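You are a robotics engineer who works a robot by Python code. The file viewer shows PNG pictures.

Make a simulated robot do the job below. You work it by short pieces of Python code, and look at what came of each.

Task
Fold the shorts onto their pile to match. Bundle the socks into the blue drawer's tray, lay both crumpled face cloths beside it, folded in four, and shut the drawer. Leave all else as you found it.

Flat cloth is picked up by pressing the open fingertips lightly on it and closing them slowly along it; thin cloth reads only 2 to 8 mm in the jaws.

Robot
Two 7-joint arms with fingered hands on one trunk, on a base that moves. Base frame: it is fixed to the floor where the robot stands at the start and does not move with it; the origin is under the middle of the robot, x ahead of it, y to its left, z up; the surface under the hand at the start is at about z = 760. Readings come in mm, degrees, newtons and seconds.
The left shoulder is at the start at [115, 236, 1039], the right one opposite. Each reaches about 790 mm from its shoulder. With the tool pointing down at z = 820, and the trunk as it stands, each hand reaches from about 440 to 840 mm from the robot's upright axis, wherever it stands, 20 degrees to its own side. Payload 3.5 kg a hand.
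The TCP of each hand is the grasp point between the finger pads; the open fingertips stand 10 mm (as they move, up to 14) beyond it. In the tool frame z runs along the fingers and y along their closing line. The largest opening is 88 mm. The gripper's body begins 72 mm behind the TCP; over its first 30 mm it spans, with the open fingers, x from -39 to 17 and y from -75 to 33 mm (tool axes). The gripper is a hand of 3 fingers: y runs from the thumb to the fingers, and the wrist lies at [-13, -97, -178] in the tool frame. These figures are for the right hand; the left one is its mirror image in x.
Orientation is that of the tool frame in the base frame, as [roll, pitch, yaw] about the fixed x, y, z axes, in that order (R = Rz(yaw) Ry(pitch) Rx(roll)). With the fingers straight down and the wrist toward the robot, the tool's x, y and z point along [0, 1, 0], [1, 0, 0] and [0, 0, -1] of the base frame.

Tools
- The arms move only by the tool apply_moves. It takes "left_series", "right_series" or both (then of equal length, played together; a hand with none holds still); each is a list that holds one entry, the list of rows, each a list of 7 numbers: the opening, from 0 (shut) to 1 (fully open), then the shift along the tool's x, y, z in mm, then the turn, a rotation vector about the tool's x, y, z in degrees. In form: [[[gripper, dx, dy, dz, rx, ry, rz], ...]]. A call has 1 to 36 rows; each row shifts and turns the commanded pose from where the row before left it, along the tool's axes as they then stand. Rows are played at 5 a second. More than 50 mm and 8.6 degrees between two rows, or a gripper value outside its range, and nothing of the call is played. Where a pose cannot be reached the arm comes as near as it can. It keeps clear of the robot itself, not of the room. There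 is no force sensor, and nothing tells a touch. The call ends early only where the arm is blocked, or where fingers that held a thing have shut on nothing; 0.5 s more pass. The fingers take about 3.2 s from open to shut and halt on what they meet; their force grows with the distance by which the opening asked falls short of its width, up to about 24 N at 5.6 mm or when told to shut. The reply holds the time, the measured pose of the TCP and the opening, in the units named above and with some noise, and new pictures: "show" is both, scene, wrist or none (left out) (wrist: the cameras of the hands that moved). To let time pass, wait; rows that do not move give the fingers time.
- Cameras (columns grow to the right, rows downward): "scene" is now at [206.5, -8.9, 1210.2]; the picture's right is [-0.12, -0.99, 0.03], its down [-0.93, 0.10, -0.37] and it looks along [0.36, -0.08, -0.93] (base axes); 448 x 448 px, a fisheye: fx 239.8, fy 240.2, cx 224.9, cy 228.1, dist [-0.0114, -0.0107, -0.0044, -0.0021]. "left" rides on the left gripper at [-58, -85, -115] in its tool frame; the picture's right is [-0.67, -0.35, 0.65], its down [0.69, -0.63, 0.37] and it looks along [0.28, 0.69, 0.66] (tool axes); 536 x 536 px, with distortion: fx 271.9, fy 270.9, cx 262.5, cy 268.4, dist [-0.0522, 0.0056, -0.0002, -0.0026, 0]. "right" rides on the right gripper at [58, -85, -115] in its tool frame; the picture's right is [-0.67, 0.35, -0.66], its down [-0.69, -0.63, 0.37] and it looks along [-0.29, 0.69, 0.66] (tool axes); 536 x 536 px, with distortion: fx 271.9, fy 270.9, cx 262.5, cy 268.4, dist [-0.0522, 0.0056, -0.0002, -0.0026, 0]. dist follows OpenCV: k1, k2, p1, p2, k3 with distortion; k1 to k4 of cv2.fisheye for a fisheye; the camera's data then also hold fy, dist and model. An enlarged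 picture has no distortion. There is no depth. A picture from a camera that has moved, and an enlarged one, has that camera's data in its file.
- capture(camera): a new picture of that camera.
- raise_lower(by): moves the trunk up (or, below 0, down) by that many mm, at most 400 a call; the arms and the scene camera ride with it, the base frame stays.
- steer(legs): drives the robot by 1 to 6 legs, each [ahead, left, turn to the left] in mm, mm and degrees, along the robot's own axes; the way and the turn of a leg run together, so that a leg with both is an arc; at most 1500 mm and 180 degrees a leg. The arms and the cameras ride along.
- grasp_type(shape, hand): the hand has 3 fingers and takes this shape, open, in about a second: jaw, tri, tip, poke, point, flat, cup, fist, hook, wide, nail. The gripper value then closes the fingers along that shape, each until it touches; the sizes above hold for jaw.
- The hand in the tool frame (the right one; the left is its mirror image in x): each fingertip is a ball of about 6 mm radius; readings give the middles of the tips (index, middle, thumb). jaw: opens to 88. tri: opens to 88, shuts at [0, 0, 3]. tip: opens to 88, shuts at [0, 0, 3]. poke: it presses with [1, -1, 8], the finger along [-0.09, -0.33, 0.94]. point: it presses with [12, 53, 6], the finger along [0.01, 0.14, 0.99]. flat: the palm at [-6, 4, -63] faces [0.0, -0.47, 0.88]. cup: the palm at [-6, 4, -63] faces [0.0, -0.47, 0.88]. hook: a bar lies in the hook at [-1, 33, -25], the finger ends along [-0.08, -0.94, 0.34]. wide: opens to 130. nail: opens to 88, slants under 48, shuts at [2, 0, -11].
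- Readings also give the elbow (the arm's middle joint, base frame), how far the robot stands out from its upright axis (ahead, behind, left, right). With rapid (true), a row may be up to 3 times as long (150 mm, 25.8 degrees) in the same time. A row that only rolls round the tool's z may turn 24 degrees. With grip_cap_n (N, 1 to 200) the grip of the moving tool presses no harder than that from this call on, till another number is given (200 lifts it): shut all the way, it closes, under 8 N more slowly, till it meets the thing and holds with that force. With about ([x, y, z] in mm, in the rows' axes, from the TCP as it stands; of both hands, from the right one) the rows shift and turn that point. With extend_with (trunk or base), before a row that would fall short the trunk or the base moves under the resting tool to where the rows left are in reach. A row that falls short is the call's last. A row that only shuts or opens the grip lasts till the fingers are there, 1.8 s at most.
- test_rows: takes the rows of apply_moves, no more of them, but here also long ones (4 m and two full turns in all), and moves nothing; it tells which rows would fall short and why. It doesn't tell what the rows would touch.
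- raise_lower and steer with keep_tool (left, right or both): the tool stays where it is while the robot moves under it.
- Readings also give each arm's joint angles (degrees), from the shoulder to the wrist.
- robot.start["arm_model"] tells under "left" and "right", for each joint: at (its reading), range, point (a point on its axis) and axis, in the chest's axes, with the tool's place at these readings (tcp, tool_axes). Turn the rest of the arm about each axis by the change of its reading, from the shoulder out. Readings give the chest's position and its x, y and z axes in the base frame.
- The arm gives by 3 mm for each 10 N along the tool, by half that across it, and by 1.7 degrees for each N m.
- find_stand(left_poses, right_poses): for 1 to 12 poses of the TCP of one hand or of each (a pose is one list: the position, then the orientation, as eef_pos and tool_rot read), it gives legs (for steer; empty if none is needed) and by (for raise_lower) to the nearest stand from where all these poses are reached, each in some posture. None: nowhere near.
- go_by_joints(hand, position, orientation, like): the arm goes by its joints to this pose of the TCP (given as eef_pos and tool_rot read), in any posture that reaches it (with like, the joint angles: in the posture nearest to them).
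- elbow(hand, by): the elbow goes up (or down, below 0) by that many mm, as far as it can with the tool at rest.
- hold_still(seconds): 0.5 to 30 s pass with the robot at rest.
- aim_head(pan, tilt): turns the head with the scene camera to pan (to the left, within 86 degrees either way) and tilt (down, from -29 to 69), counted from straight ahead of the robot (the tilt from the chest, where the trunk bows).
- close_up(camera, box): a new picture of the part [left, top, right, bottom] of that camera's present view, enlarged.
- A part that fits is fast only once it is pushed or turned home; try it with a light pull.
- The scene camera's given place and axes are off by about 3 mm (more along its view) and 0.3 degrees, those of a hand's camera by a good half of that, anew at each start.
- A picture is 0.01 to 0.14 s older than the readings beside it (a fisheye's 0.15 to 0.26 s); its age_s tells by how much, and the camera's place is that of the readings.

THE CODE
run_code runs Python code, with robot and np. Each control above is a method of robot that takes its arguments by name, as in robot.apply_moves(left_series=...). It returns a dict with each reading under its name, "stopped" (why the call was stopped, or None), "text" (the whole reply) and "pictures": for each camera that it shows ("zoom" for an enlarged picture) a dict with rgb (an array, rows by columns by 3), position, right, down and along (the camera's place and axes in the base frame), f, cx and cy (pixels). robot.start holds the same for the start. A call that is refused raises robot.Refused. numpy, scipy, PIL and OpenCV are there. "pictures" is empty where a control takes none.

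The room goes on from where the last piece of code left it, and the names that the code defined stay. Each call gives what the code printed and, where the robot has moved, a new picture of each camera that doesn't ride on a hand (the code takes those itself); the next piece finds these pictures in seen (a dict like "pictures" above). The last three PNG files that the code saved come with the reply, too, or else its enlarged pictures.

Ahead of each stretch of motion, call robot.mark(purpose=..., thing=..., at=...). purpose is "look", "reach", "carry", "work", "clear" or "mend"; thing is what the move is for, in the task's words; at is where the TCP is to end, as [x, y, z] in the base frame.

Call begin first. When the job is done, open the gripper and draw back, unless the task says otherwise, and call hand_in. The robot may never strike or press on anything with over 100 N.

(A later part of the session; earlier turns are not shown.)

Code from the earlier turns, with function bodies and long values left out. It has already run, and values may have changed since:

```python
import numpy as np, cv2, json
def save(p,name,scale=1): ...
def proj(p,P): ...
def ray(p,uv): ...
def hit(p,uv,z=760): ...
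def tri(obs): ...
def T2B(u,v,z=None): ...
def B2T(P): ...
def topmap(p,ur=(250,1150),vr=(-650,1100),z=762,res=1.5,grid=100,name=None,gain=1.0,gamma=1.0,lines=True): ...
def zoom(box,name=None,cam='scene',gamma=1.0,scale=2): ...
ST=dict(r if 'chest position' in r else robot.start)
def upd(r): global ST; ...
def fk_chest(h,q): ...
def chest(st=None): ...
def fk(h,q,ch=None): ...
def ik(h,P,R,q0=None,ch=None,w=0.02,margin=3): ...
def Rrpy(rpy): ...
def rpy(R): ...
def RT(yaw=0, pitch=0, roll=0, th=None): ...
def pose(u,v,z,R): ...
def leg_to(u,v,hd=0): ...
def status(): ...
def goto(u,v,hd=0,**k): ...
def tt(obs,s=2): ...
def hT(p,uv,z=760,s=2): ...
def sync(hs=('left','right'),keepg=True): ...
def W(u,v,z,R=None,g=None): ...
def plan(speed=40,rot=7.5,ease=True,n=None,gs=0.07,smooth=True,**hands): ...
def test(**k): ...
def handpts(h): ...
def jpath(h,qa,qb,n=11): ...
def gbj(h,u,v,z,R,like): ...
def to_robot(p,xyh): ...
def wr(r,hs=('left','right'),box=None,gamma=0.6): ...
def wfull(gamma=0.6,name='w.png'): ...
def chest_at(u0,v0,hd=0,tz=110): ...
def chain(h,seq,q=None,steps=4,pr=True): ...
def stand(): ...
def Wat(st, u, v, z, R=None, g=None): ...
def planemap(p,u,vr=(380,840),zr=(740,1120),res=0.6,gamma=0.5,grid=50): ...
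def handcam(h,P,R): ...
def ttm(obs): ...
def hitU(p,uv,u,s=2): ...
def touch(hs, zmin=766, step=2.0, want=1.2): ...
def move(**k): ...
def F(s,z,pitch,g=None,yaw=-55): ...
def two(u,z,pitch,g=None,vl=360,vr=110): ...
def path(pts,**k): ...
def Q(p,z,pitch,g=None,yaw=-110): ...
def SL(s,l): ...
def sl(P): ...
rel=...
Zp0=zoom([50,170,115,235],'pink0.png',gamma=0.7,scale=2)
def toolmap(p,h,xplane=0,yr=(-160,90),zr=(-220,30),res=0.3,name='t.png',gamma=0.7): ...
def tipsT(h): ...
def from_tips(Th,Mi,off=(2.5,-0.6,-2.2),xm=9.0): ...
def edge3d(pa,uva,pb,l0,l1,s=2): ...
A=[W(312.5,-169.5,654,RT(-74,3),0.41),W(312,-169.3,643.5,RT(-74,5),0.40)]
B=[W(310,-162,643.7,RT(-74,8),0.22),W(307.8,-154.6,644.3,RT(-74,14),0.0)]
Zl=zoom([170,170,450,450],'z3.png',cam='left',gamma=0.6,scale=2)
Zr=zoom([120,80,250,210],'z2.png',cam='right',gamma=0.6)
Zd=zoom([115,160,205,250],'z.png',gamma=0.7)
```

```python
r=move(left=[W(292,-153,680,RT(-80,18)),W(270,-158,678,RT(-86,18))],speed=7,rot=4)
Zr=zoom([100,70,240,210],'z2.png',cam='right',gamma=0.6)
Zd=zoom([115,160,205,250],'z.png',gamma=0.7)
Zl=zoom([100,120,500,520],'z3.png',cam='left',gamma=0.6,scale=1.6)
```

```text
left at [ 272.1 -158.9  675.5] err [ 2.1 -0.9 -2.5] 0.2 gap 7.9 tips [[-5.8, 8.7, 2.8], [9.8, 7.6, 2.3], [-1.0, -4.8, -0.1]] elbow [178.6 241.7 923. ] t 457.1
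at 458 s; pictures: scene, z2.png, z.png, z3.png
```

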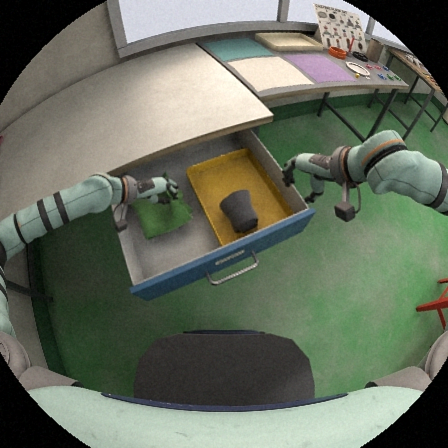

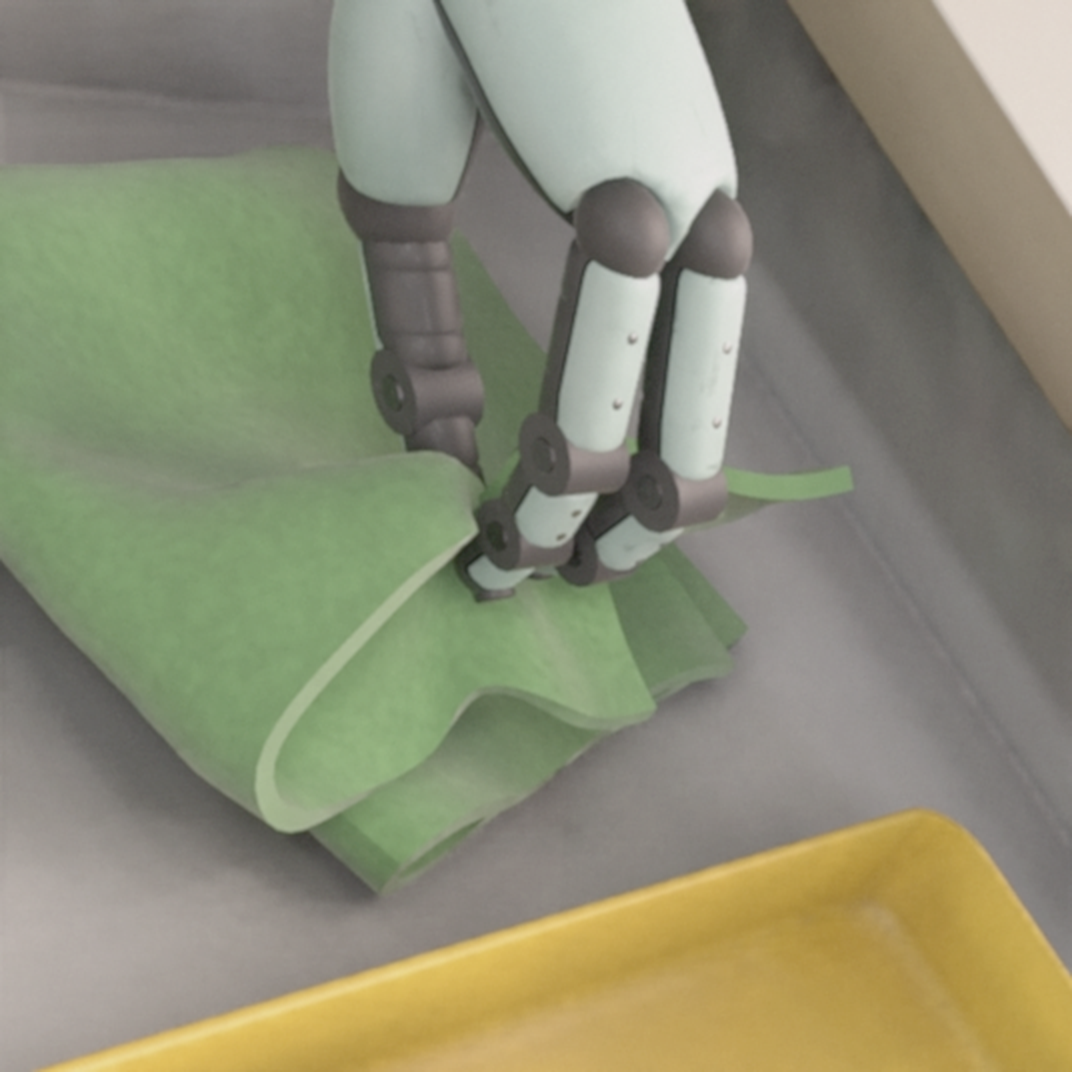

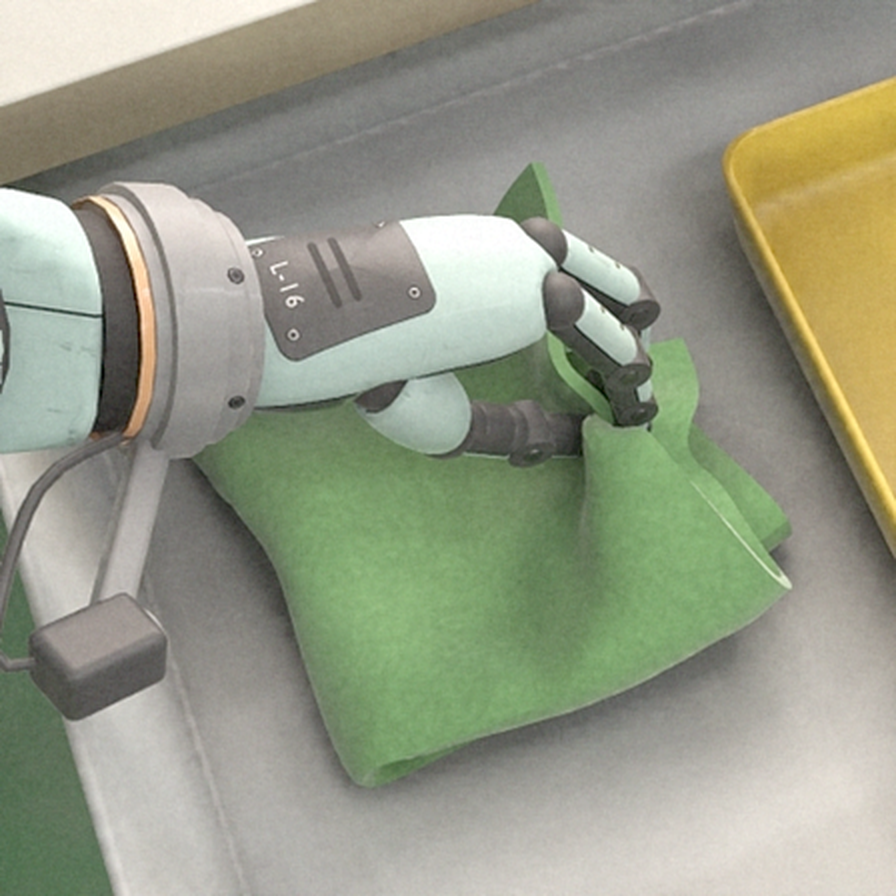

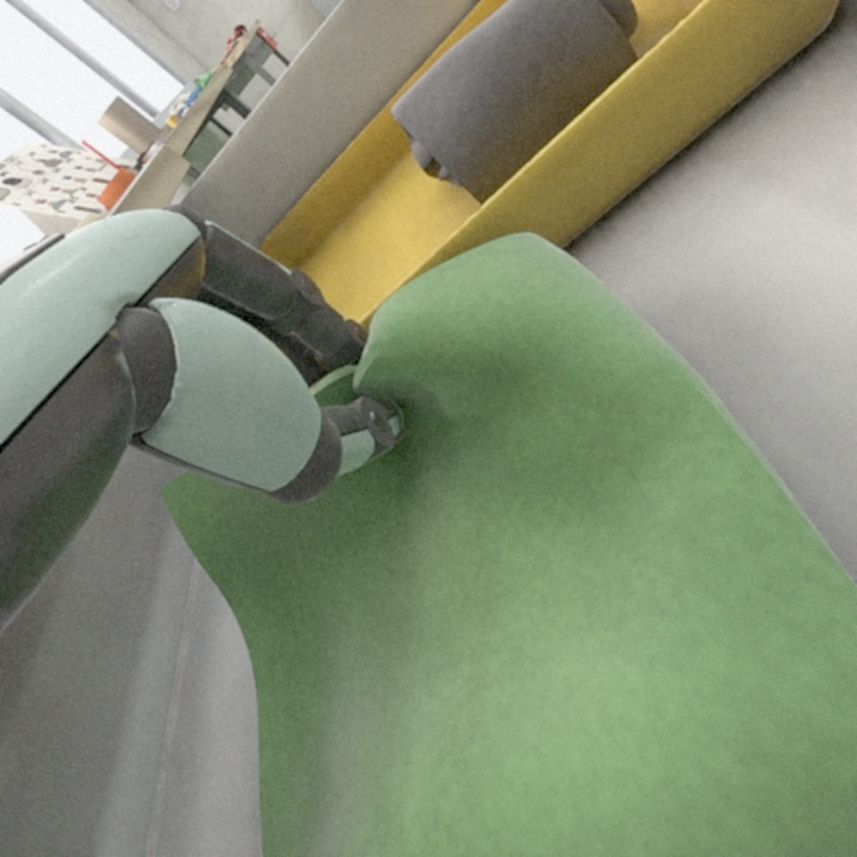

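```python
r=move(left=[W(292,-157,672,RT(-80,14)),W(311,-155,651,RT(-75,4))],speed=9,rot=4)
r=move(left=[W(309,-149,651,RT(-75,2),0.25)],speed=4,rot=3,gs=0.06,extra=1,ease=False)
print(tipsT('left'))
Zr=zoom([120,90,250,220],'z2.png',cam='right',gamma=0.6)
Zl=zoom([170,170,450,450],'z3.png',cam='left',gamma=0.6,scale=1.6)
Zd=zoom([115,160,205,250],'z.png',gamma=0.7)
```

```text
left at [ 313.1 -156.3  649.3] err [ 2.1 -1.3 -1.7] 0.3 gap 7.9 tips [[-5.8, 8.2, 3.5], [9.8, 7.6, 2.3], [-1.0, -4.8, -0.1]] elbow [199.1 202.7 934. ] t 459.7
left at [ 310.9 -150.   649.5] err [ 1.9 -1.  -1.5] 0.5 gap 25.4 tips [[-4.4, 17.5, 3.0], [8.8, 16.7, 2.3], [0.4, -21.3, 1.7]] elbow [200.4 203.2 938. ] t 461.5
[[ 311.2 -168.1  647.1]
 [ 323.7 -163.9  647.9]
 [ 305.8 -129.4  647.1]]
at 461 s; pictures: scene, z2.png, z3.png, z.png
```

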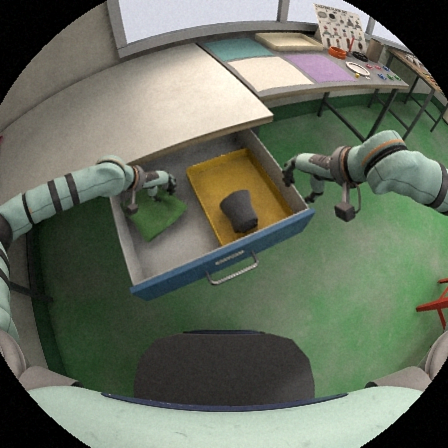

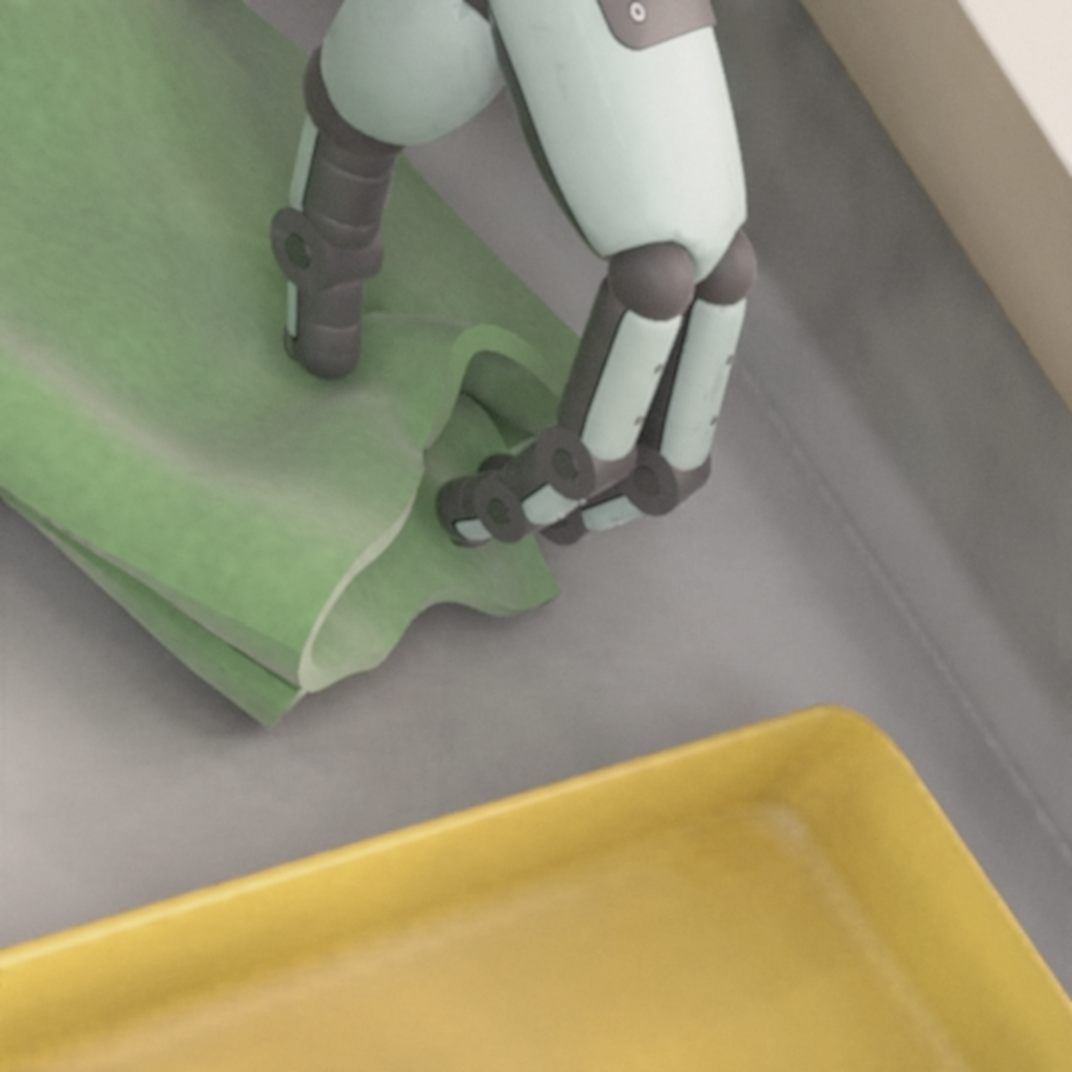

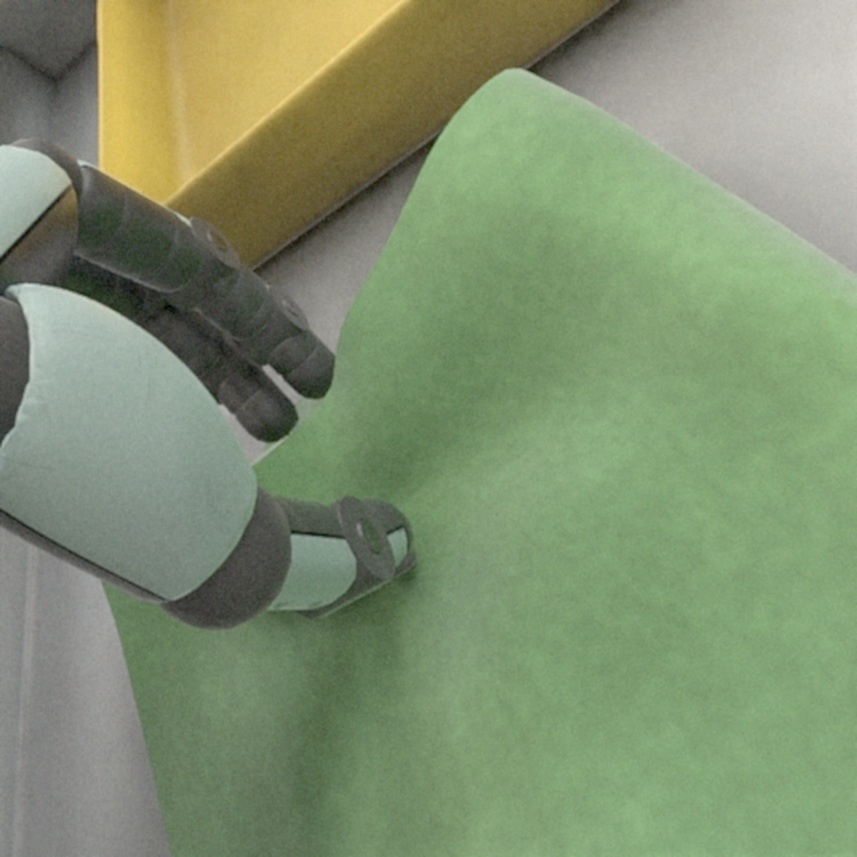

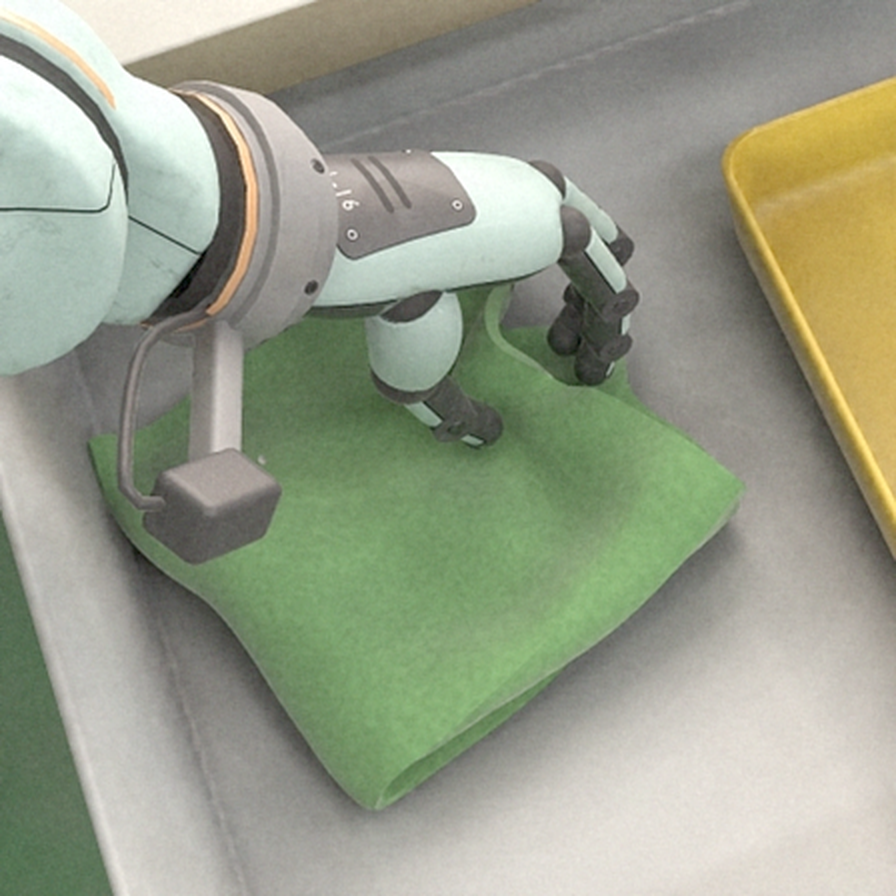

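```python
print('upper crease',ttm([(Zr,(300,682),2),(Zd,(744,487),2)]))
print('L4 kink',ttm([(Zr,(424,455),2),(Zd,(565,386),2)]))
print('L4 hump',ttm([(Zr,(470,335),2),(Zd,(492,322),2)]))
for uv in [(350,578),(390,535),(412,495)]: print('L4 edge',uv,edge3d(Zr,uv,Zd,(744,487),(610,392)))
print('L3 corner',hT(Zr,(558,595),626).round(0),hT(Zr,(558,595),632).round(0),'lower crease',hT(Zr,(272,725),623).round(0))
print('L3 hump',ttm([(Zr,(440,603),2),(Zd,(630,395),2)]))
d=wfull(0.6)
Zl=zoom([60,280,330,536],'z3.png',cam='left',gamma=0.6,scale=1.6)
Zr2=zoom([160,115,215,170],'z2.png',cam='right',gamma=0.6)
```

```text
upper crease (array([ 252.8, -192.6,  645.2]), [1.5, 1.5])
L4 kink (array([ 308.8, -155.3,  648.5]), [1.9, 1.9])
L4 hump (array([ 327.5, -141.3,  662.5]), [0.9, 0.9])
L4 edge (350, 578) (np.float64(0.022509685626580733), array([ 275., -178.,  650.]))
L4 edge (390, 535) (np.float64(0.0499552669929102), array([ 291., -170.,  648.]))
L4 edge (412, 495) (np.float64(0.003861041299188628), array([ 299., -165.,  652.]))
L3 corner [ 345. -176.  626.] [ 339. -179.  632.] lower crease [ 263. -188.  623.]
L3 hump (array([ 311.1, -173.4,  627.4]), [1.6, 1.6])
at 461 s; pictures: w.png, z3.png, z2.png
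```

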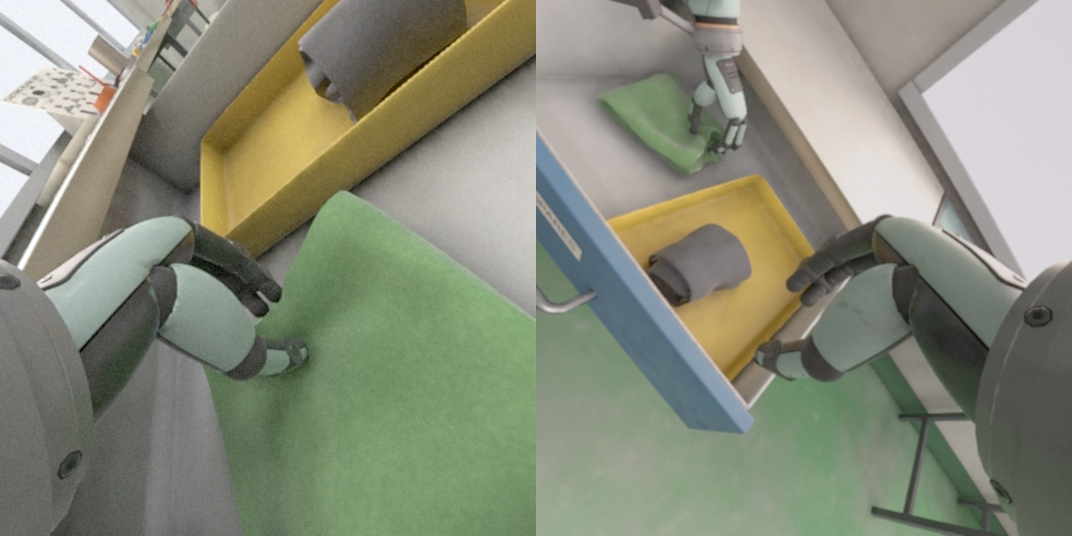

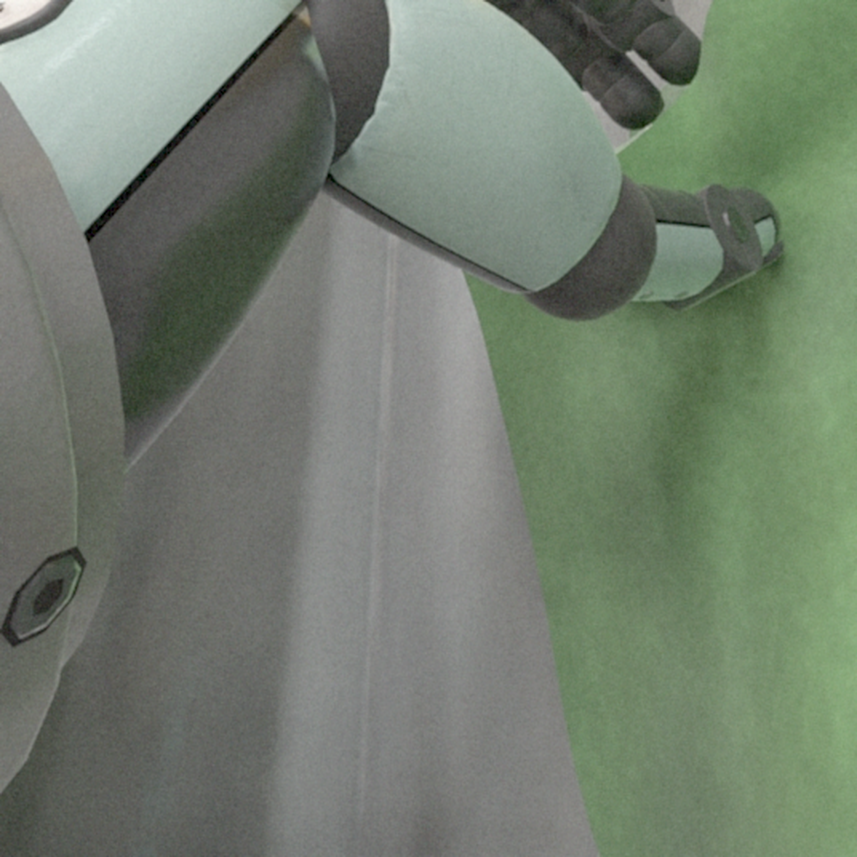

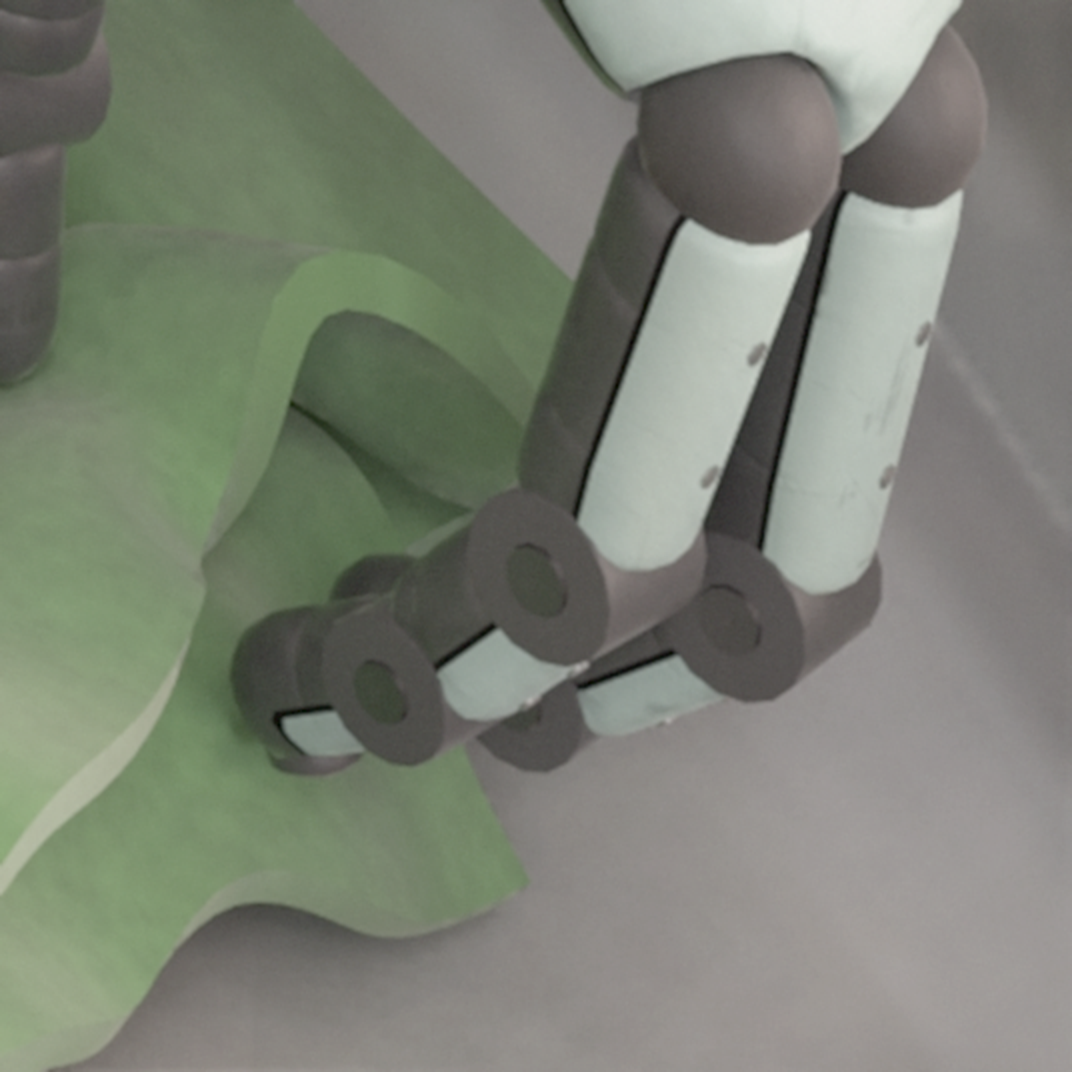

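```python
robot.mark(purpose='clear',thing='green face cloth',at=list(T2B(285,-120,790)))
r=move(left=[W(308,-152,685,RT(-75,2),0.35),W(296,-140,740,RT(-68,-2),0.4),W(285,-110,800,RT(-55,-5),0.4)],speed=20,rot=6)
Zr=zoom([55,50,235,230],'z2.png',cam='right',gamma=0.6)
Zl=zoom([150,150,500,500],'z3.png',cam='left',gamma=0.6,scale=2)
Zd=zoom([115,160,205,250],'z.png',gamma=0.7)
```

```text
left at [ 286.5 -110.6  797.9] err [ 1.5 -0.6 -2.1] 0.4 gap 35.0 tips [[-4.5, 23.4, 3.0], [10.5, 23.2, 2.6], [-0.2, -23.9, 2.1]] elbow [ 198.2  244.3 1034. ] t 464.6
at 465 s; pictures: scene, z2.png, z3.png, z.png
```

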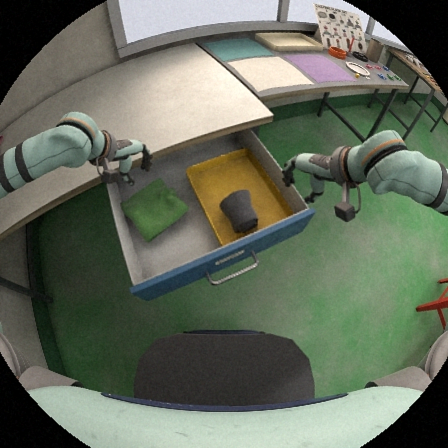

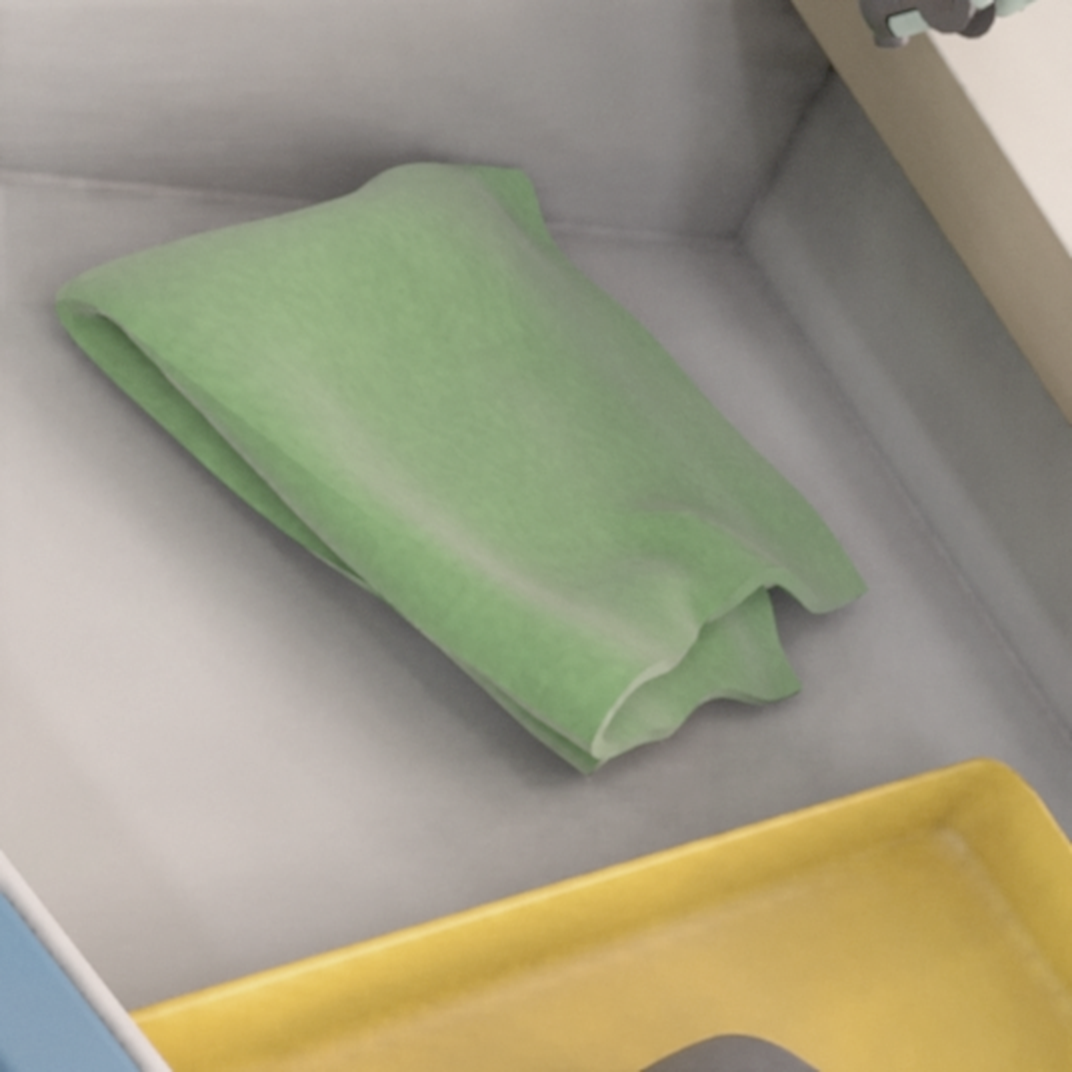

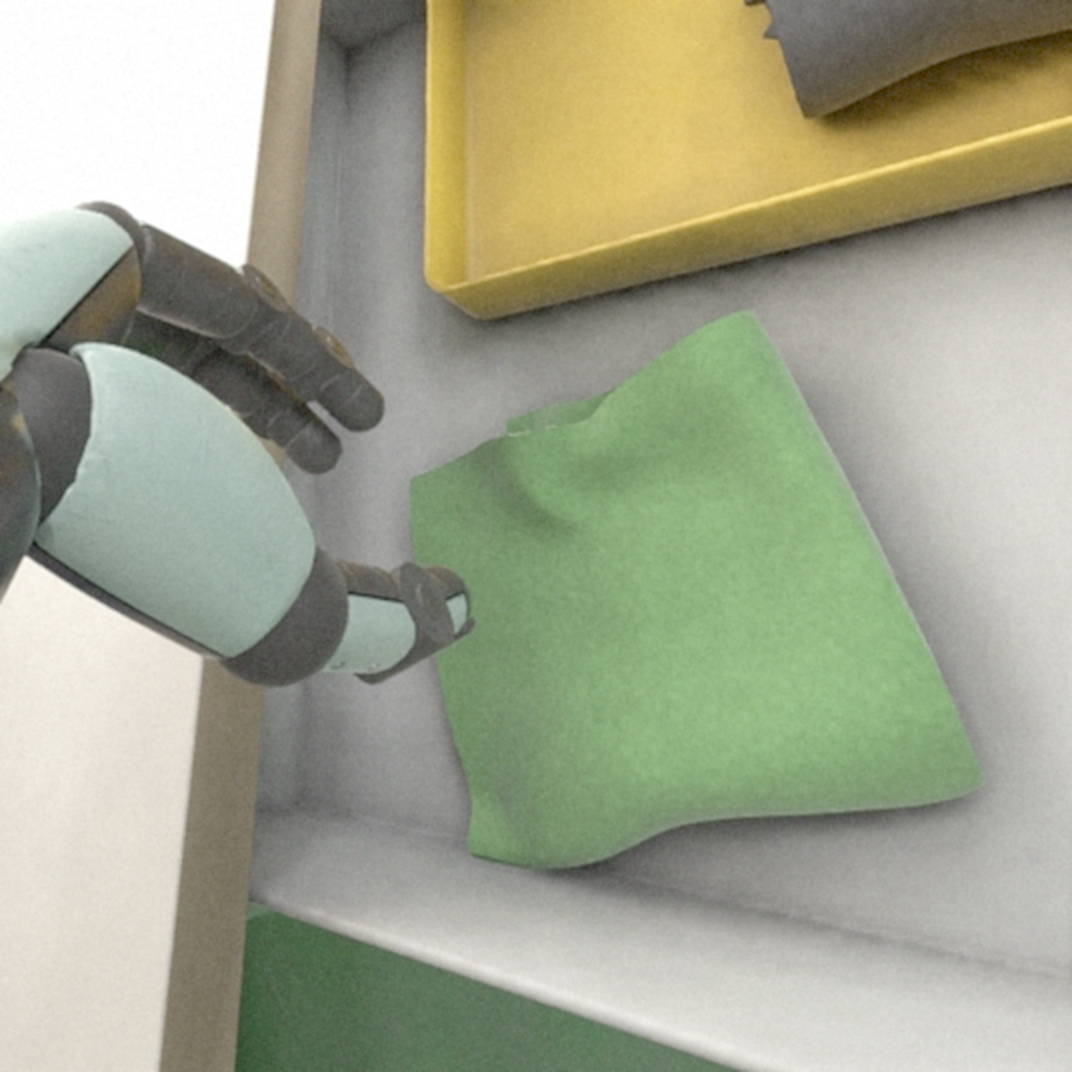

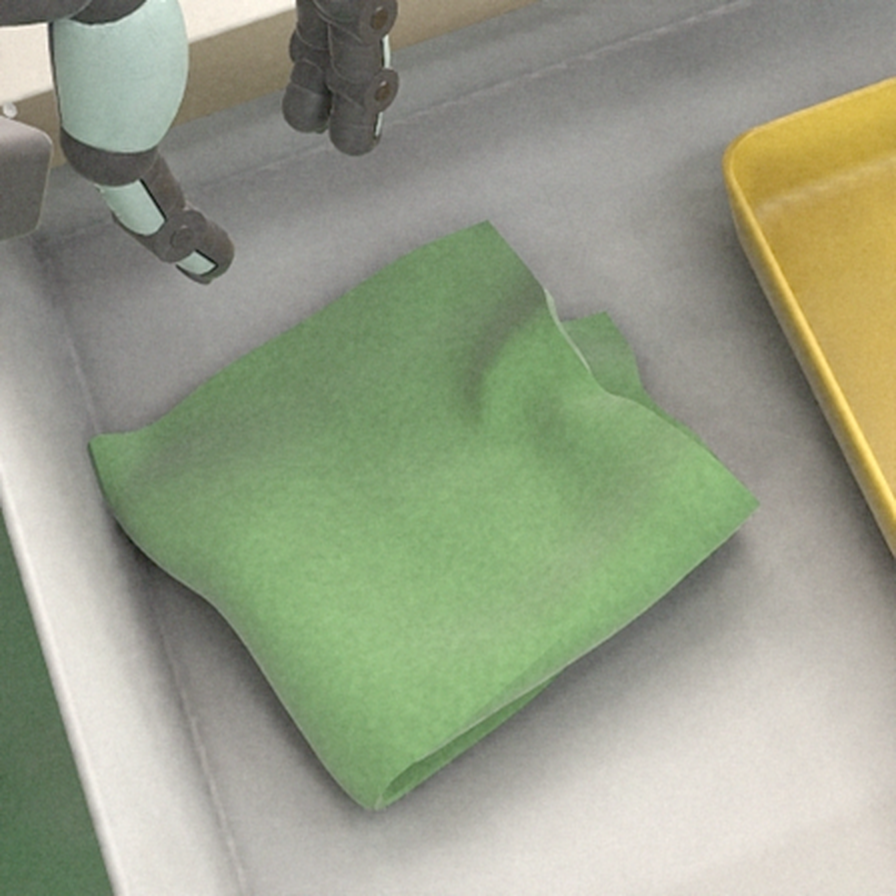

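```python
robot.mark(purpose='mend',thing='green face cloth',at=list(T2B(304,-114,640)))
A=[W(266,-117,720,RT(-66,0),0.8),W(262,-117,665,RT(-68,0),0.82),W(261.5,-116.5,641.3,RT(-68,0.5),0.82)]
B=[W(301.5,-113.5,641.3,RT(-88,0.5),0.82)]
C=[W(300,-113,690,RT(-88,0),0.8),W(285,-85,790,RT(-70,-5),0.6)]
t=test(left=A+B+C,speed=20); print(t['text'][:40])
if 'every row' in t['text']:
    r=move(left=A,speed=20,rot=6)
    print(tipsT('left'))
    r=move(left=B,speed=8,rot=4)
    if not r['stopped']:
        robot.mark(purpose='clear',thing='green face cloth',at=list(T2B(285,-85,790)))
        r=move(left=C,speed=22,rot=6)
    Zd=zoom([110,150,210,250],None)
    topmap(Zd,(200,460),(-240,0),632,0.3,50,'top.png',gamma=0.7)
    Zr=zoom([55,50,235,230],'z2.png',cam='right',gamma=0.6,scale=1.5)
```

```text
23 rows: every row is in reach
left fingertips at the last pose, as now bent (base frame): [[309.0, 12.0, 783.0], [320.0, 22.0, 783.0], [281.0, 50.0, 788.0]]
every row is in reach
left fingertips at
left at [ 263.7 -117.8  641.8] err [ 2.2 -1.3  0.5] 0.4 gap 71.9 tips [[-5.0, 42.5, 3.7], [9.6, 42.0, 3.2], [0.7, -42.9, 2.6]] elbow [184.7 238.  937. ] t 467.4
[[ 275.1 -159.1  638.7]
 [ 288.4 -153.1  639.2]
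 [ 248.1  -77.8  638.6]]
left at [ 303.3 -115.   642. ] err [ 1.8 -1.5  0.7] 0.4 gap 71.9 tips [[-4.8, 37.5, 4.0], [9.2, 39.4, 3.1], [0.0, -37.2, 4.0]] elbow [204.3 212.4 963. ] t 469.5
left at [286.6 -85.6 788.3] err [ 1.6 -0.6 -1.7] 0.5 gap 52.8 tips [[-5.4, 31.4, 3.0], [9.3, 33.2, 3.1], [-1.0, -33.1, 2.5]] elbow [ 189.3  256.7 1072. ] t 471.8
at 472 s; pictures: scene, top.png, z2.png
```

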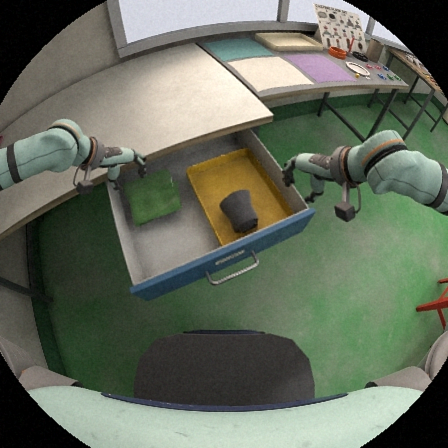

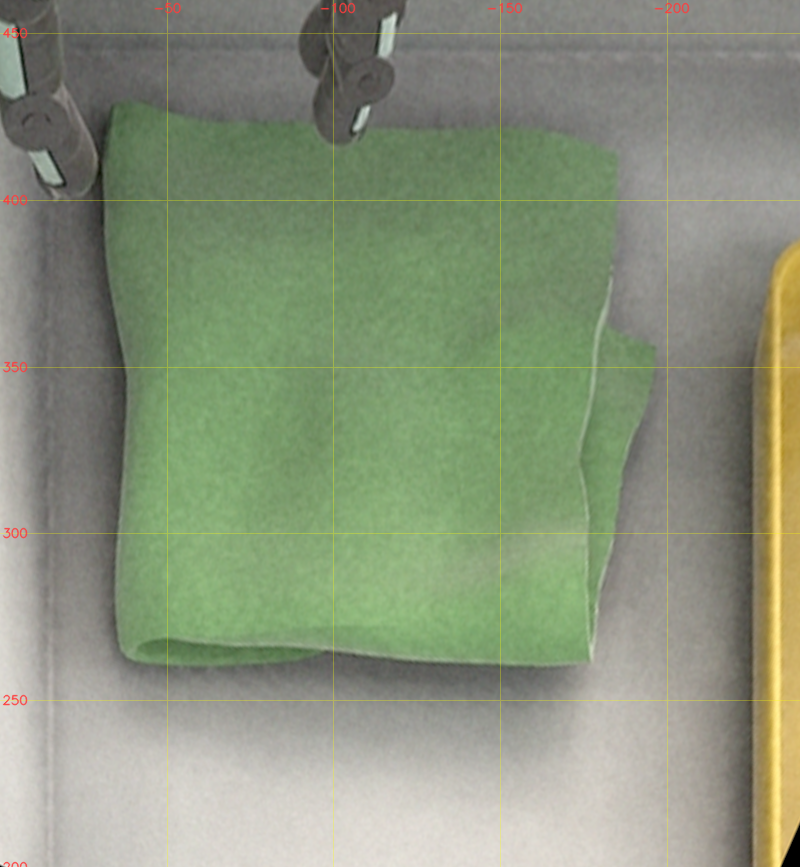

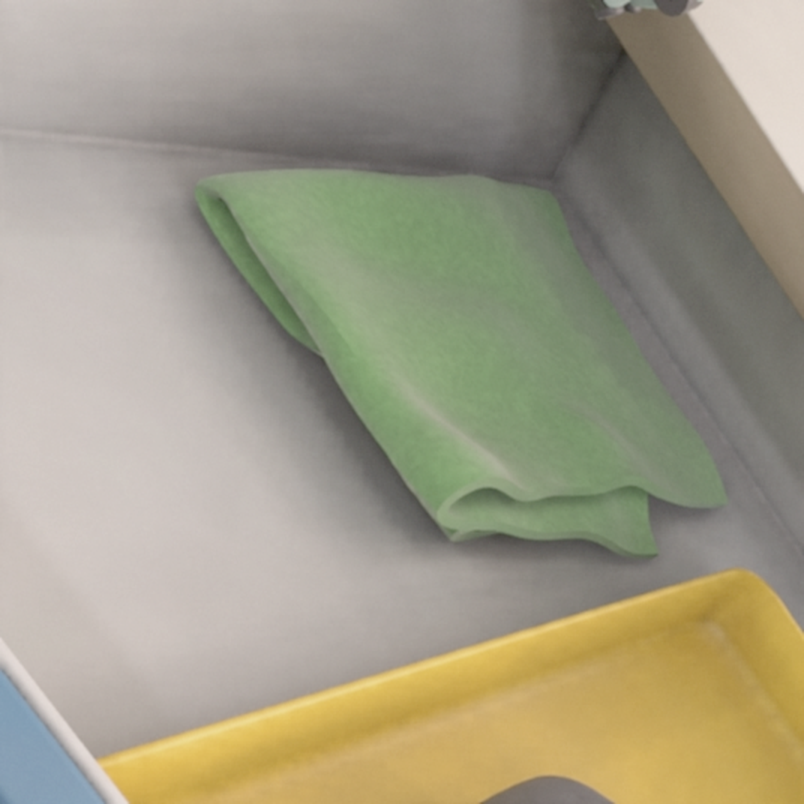

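```python
for nm,uv,z in [('corner1',(715,651),765),('edge a',(505,697),765),('edge b',(716,560),775),('hook',(602,440),800),('corner2',(378,680),765),('corner3',(540,440),810),('far loop',(715,335),800),('e',(690,458),765),('left',(210,590),780)]:
    print(nm,hT(Zp0,uv,z).round(0))
topmap(Zp0,(740,1060),(440,760),775,0.35,50,'top.png',gamma=0.7)
print(ST['left_joint angles'],ST['right_joint angles'])
```

```text
corner1 [817. 512. 765.]
edge a [815. 583. 765.]
edge b [852. 510. 775.]
hook [898. 541. 800.]
corner2 [834. 629. 765.]
corner3 [893. 557. 810.]
far loop [945. 505. 800.]
e [919. 528. 765.]
left [879. 683. 780.]
[93.1, 82.0, -87.3, 116.2, 93.1, -45.4, 27.0] [73.0, 76.2, -55.6, 133.5, 81.4, -69.7, 60.5]
at 472 s; pictures: top.png
```

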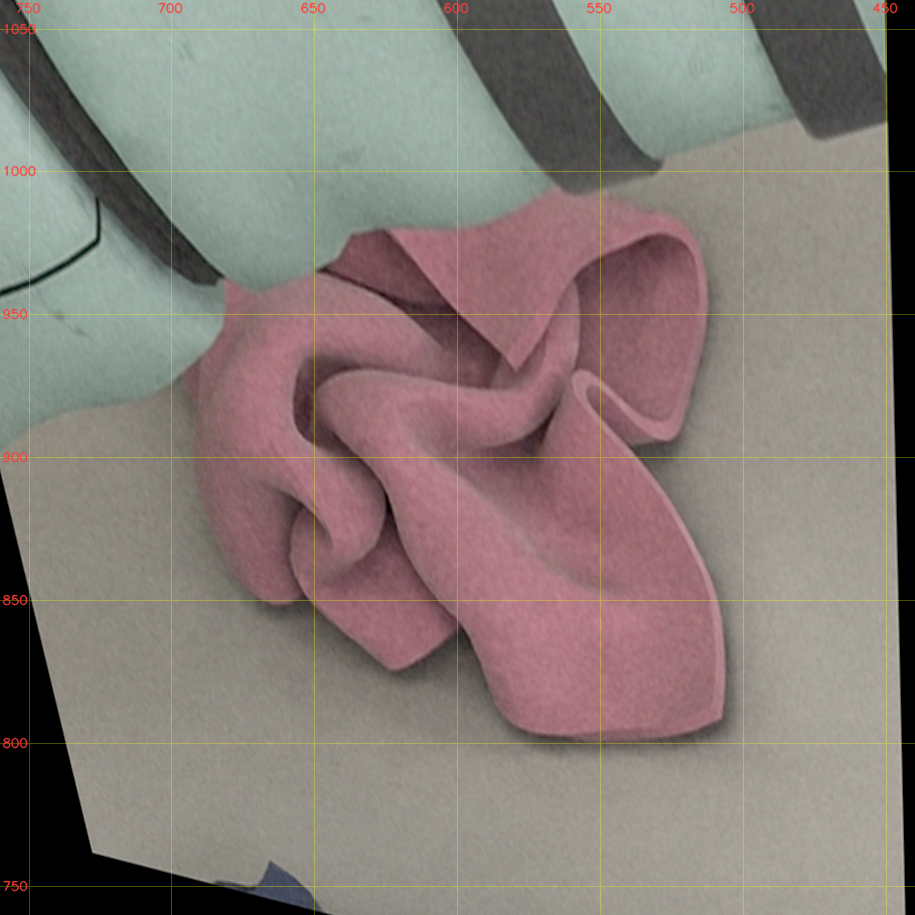

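```python
st0=(-280.2,-53.2,-25.1,110)
for S in [(150,400,8,110),(160,420,12,110),(165,380,10,110)]:
    print(S)
    def at(st_from,S,u,v,z,yaw,pitch):
        h=np.radians(S[2]); a=(u-S[0])*np.cos(h)+(v-S[1])*np.sin(h); l=-(u-S[0])*np.sin(h)+(v-S[1])*np.cos(h)
        return rel(a,l,z,yaw-S[2],pitch,st_from)
    chain('left',[(286,-86,908,RT(-70,-5),st0),at(st0,S,770,640,910,-5,-5),(770,640,910,RT(-5,-5),S),(835,629,771,RT(0,3),S),(835,629,771,RT(25,3),S),(760,640,1000,RT(0,10),S)])
    chain('right',[(87,-385,947,RT(14,0),st0),at(st0,S,740,430,910,20,-5),(740,430,910,RT(20,-5),S),(818,535,771,RT(10,3),S),(800,450,790,RT(10,3),S),(760,400,1000,RT(10,10),S)])
```

```text
(150, 400, 8, 110)
l (286, -86, 908) (-280.2, -53.2, -25.1, 110) e 0 [ 85.  71. -89. 101. 102. -44.  15.] elb [ 162.  242. 1192.] wr [ 270.   -5. 1094.]
l (370, -191, 910) (-280.2, -53.2, -25.1, 110) e 0 [ 92.  46. -93.  72.  93. -53.  55.] elb [ 184.  111. 1181.] wr [ 314. -131. 1096.]
l (770, 640, 910) (150, 400, 8, 110) e 0 [ 92.  46. -93.  72.  93. -53.  55.] elb [ 449.  791. 1180.] wr [ 690.  660. 1096.]
l (835, 629, 771) (150, 400, 8, 110) e 0 [ 77.  16. -88.  21.  89. -32.  32.] elb [ 466.  667. 1057.] wr [729. 642. 943.]
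l (835, 629, 771) (150, 400, 8, 110) e 3 [ 79.   7. -90.  11.  74. -44.  72.] elb [ 464.  619. 1053.] wr [729. 597. 944.]
l (760, 640, 1000) (150, 400, 8, 110) e 0 [ 96.  57. -88.  93.  71. -58.  82.] elb [ 417.  832. 1217.] wr [ 634.  653. 1158.]
r (87, -385, 947) (-280.2, -53.2, -25.1, 110) e 0 [ 67.  68. -61. 121.  82. -65.  51.] elb [-238. -587. 1138.] wr [  -4. -421. 1125.]
r (230, -350, 910) (-280.2, -53.2, -25.1, 110) e 0 [ 79.  37. -68.  84.  77. -81.  79.] elb [ -96. -494. 1111.] wr [ 148. -344. 1096.]
r (740, 430, 910) (150, 400, 8, 110) e 0 [ 79.  37. -68.  84.  77. -81.  79.] elb [ 545.  131. 1111.] wr [ 668.  390. 1096.]
r (818, 535, 771) (150, 400, 8, 110) e 18 [ 81.  -6. -88.  11.  68. -40.  65.] elb [ 481.  337. 1054.] wr [698. 489. 945.]
r (800, 450, 790) (150, 400, 8, 110) e 34 [ 79.  -6.   7.   5.  -5. -48.  43.] elb [ 504.  316. 1077.] wr [735. 442. 962.]
r (760, 400, 1000) (150, 400, 8, 110) e 118 [102.   2.   9.   5.  20. -88.  45.] elb [ 520.  315. 1203.] wr [ 778.  441. 1198.]
(160, 420, 12, 110)
l (286, -86, 908) (-280.2, -53.2, -25.1, 110) e 0 [ 85.  71. -89. 101. 102. -44.  15.] elb [ 162.  242. 1192.] wr [ 270.   -5. 1094.]
l (339, -246, 910) (-280.2, -53.2, -25.1, 110) e 0 [ 94.  39. -93.  69.  93. -54.  57.] elb [ 179.   71. 1178.] wr [ 287. -182. 1096.]
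l (770, 640, 910) (160, 420, 12, 110) e 0 [ 94.  39. -92.  69.  92. -54.  57.] elb [ 451.  797. 1176.] wr [ 690.  660. 1096.]
l (835, 629, 771) (160, 420, 12, 110) e 4 [ 79.   5. -87.  11.  92. -32.  26.] elb [ 458.  653. 1053.] wr [724. 642. 944.]
l (835, 629, 771) (160, 420, 12, 110) e 11 [ 80.   1. -88.  11.  69. -45.  74.] elb [ 457.  631. 1053.] wr [721. 599. 944.]
l (760, 640, 1000) (160, 420, 12, 110) e 0 [ 96.  50. -85.  91.  71. -61.  83.] elb [ 422.  841. 1207.] wr [ 634.  653. 1158.]
r (87, -385, 947) (-280.2, -53.2, -25.1, 110) e 0 [ 67.  68. -61. 121.  82. -65.  51.] elb [-238. -587. 1138.] wr [  -4. -421. 1125.]
r (188, -395, 910) (-280.2, -53.2, -25.1, 110) e 0 [ 75.  47. -68.  95.  76. -82.  84.] elb [-138. -533. 1114.] wr [ 107. -383. 1096.]
r (740, 430, 910) (160, 420, 12, 110) e 0 [ 75.  47. -68.  95.  76. -82.  84.] elb [ 563.  123. 1114.] wr [ 668.  390. 1096.]
r (818, 535, 771) (160, 420, 12, 110) e 0 [ 75.   9. -75.  35.  52. -54.  78.] elb [ 533.  307. 1045.] wr [716. 504. 944.]
r (800, 450, 790) (160, 420, 12, 110) e 0 [ 69.  32. -74.  69.  51. -65.  90.] elb [ 555.  185. 1049.] wr [698. 419. 963.]
r (760, 400, 1000) (160, 420, 12, 110) e 0 [ 80.  56. -66. 107.  69. -90. 102.] elb [ 557.   90. 1156.] wr [ 638.  366. 1158.]
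(165, 380, 10, 110)
l (286, -86, 908) (-280.2, -53.2, -25.1, 110) e 0 [ 85.  71. -89. 101. 102. -44.  15.] elb [ 162.  242. 1192.] wr [ 270.   -5. 1094.]
l (364, -188, 910) (-280.2, -53.2, -25.1, 110) e 0 [ 92.  47. -93.  74.  93. -52.  54.] elb [ 184.  117. 1182.] wr [ 310. -126. 1096.]
l (770, 640, 910) (165, 380, 10, 110) e 0 [ 92.  47. -93.  74.  92. -52.  54.] elb [ 447.  787. 1181.] wr [ 690.  660. 1096.]
l (835, 629, 771) (165, 380, 10, 110) e 0 [ 78.  20. -91.  30.  85. -31.  38.] elb [ 471.  680. 1064.] wr [729. 642. 943.]
l (835, 629, 771) (165, 380, 10, 110) e 0 [ 80.  12. -97.  23.  75. -46.  79.] elb [ 475.  638. 1062.] wr [733. 596. 943.]
l (760, 640, 1000) (165, 380, 10, 110) e 0 [100.  59. -94.  94.  71. -53.  82.] elb [ 413.  821. 1233.] wr [ 634.  653. 1158.]
r (87, -385, 947) (-280.2, -53.2, -25.1, 110) e 0 [ 67.  68. -61. 121.  82. -65.  51.] elb [-238. -587. 1138.] wr [  -4. -421. 1125.]
r (219, -343, 910) (-280.2, -53.2, -25.1, 110) e 0 [ 79.  37. -69.  88.  76. -84.  85.] elb [ -99. -497. 1111.] wr [ 137. -334. 1096.]
r (740, 430, 910) (165, 380, 10, 110) e 0 [ 79.  37. -69.  88.  76. -84.  85.] elb [ 569.  121. 1111.] wr [ 668.  390. 1096.]
r (818, 535, 771) (165, 380, 10, 110) e 11 [ 81.  -7. -87.  11.  66. -43.  69.] elb [ 495.  331. 1053.] wr [705. 494. 944.]
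r (800, 450, 790) (165, 380, 10, 110) e 43 [ 80.  -7.   7.   5.  -7. -51.  48.] elb [ 518.  313. 1077.] wr [742. 452. 962.]
r (760, 400, 1000) (165, 380, 10, 110) e 127 [103.   0.   8.   5.  19. -92.  50.] elb [ 533.  316. 1203.] wr [ 783.  457. 1199.]
at 472 s; pictures: none, as the robot has not moved
```

```python
p=robot.capture(camera='scene')['pictures']['scene']
Zq=zoom([0,220,120,360],'z.png',gamma=0.5)
topmap(p,(-300,1100),(-100,1100),0,1.5,100,'top.png',gamma=0.5)
```

```text
at 472 s; pictures: z.png, top.png
```

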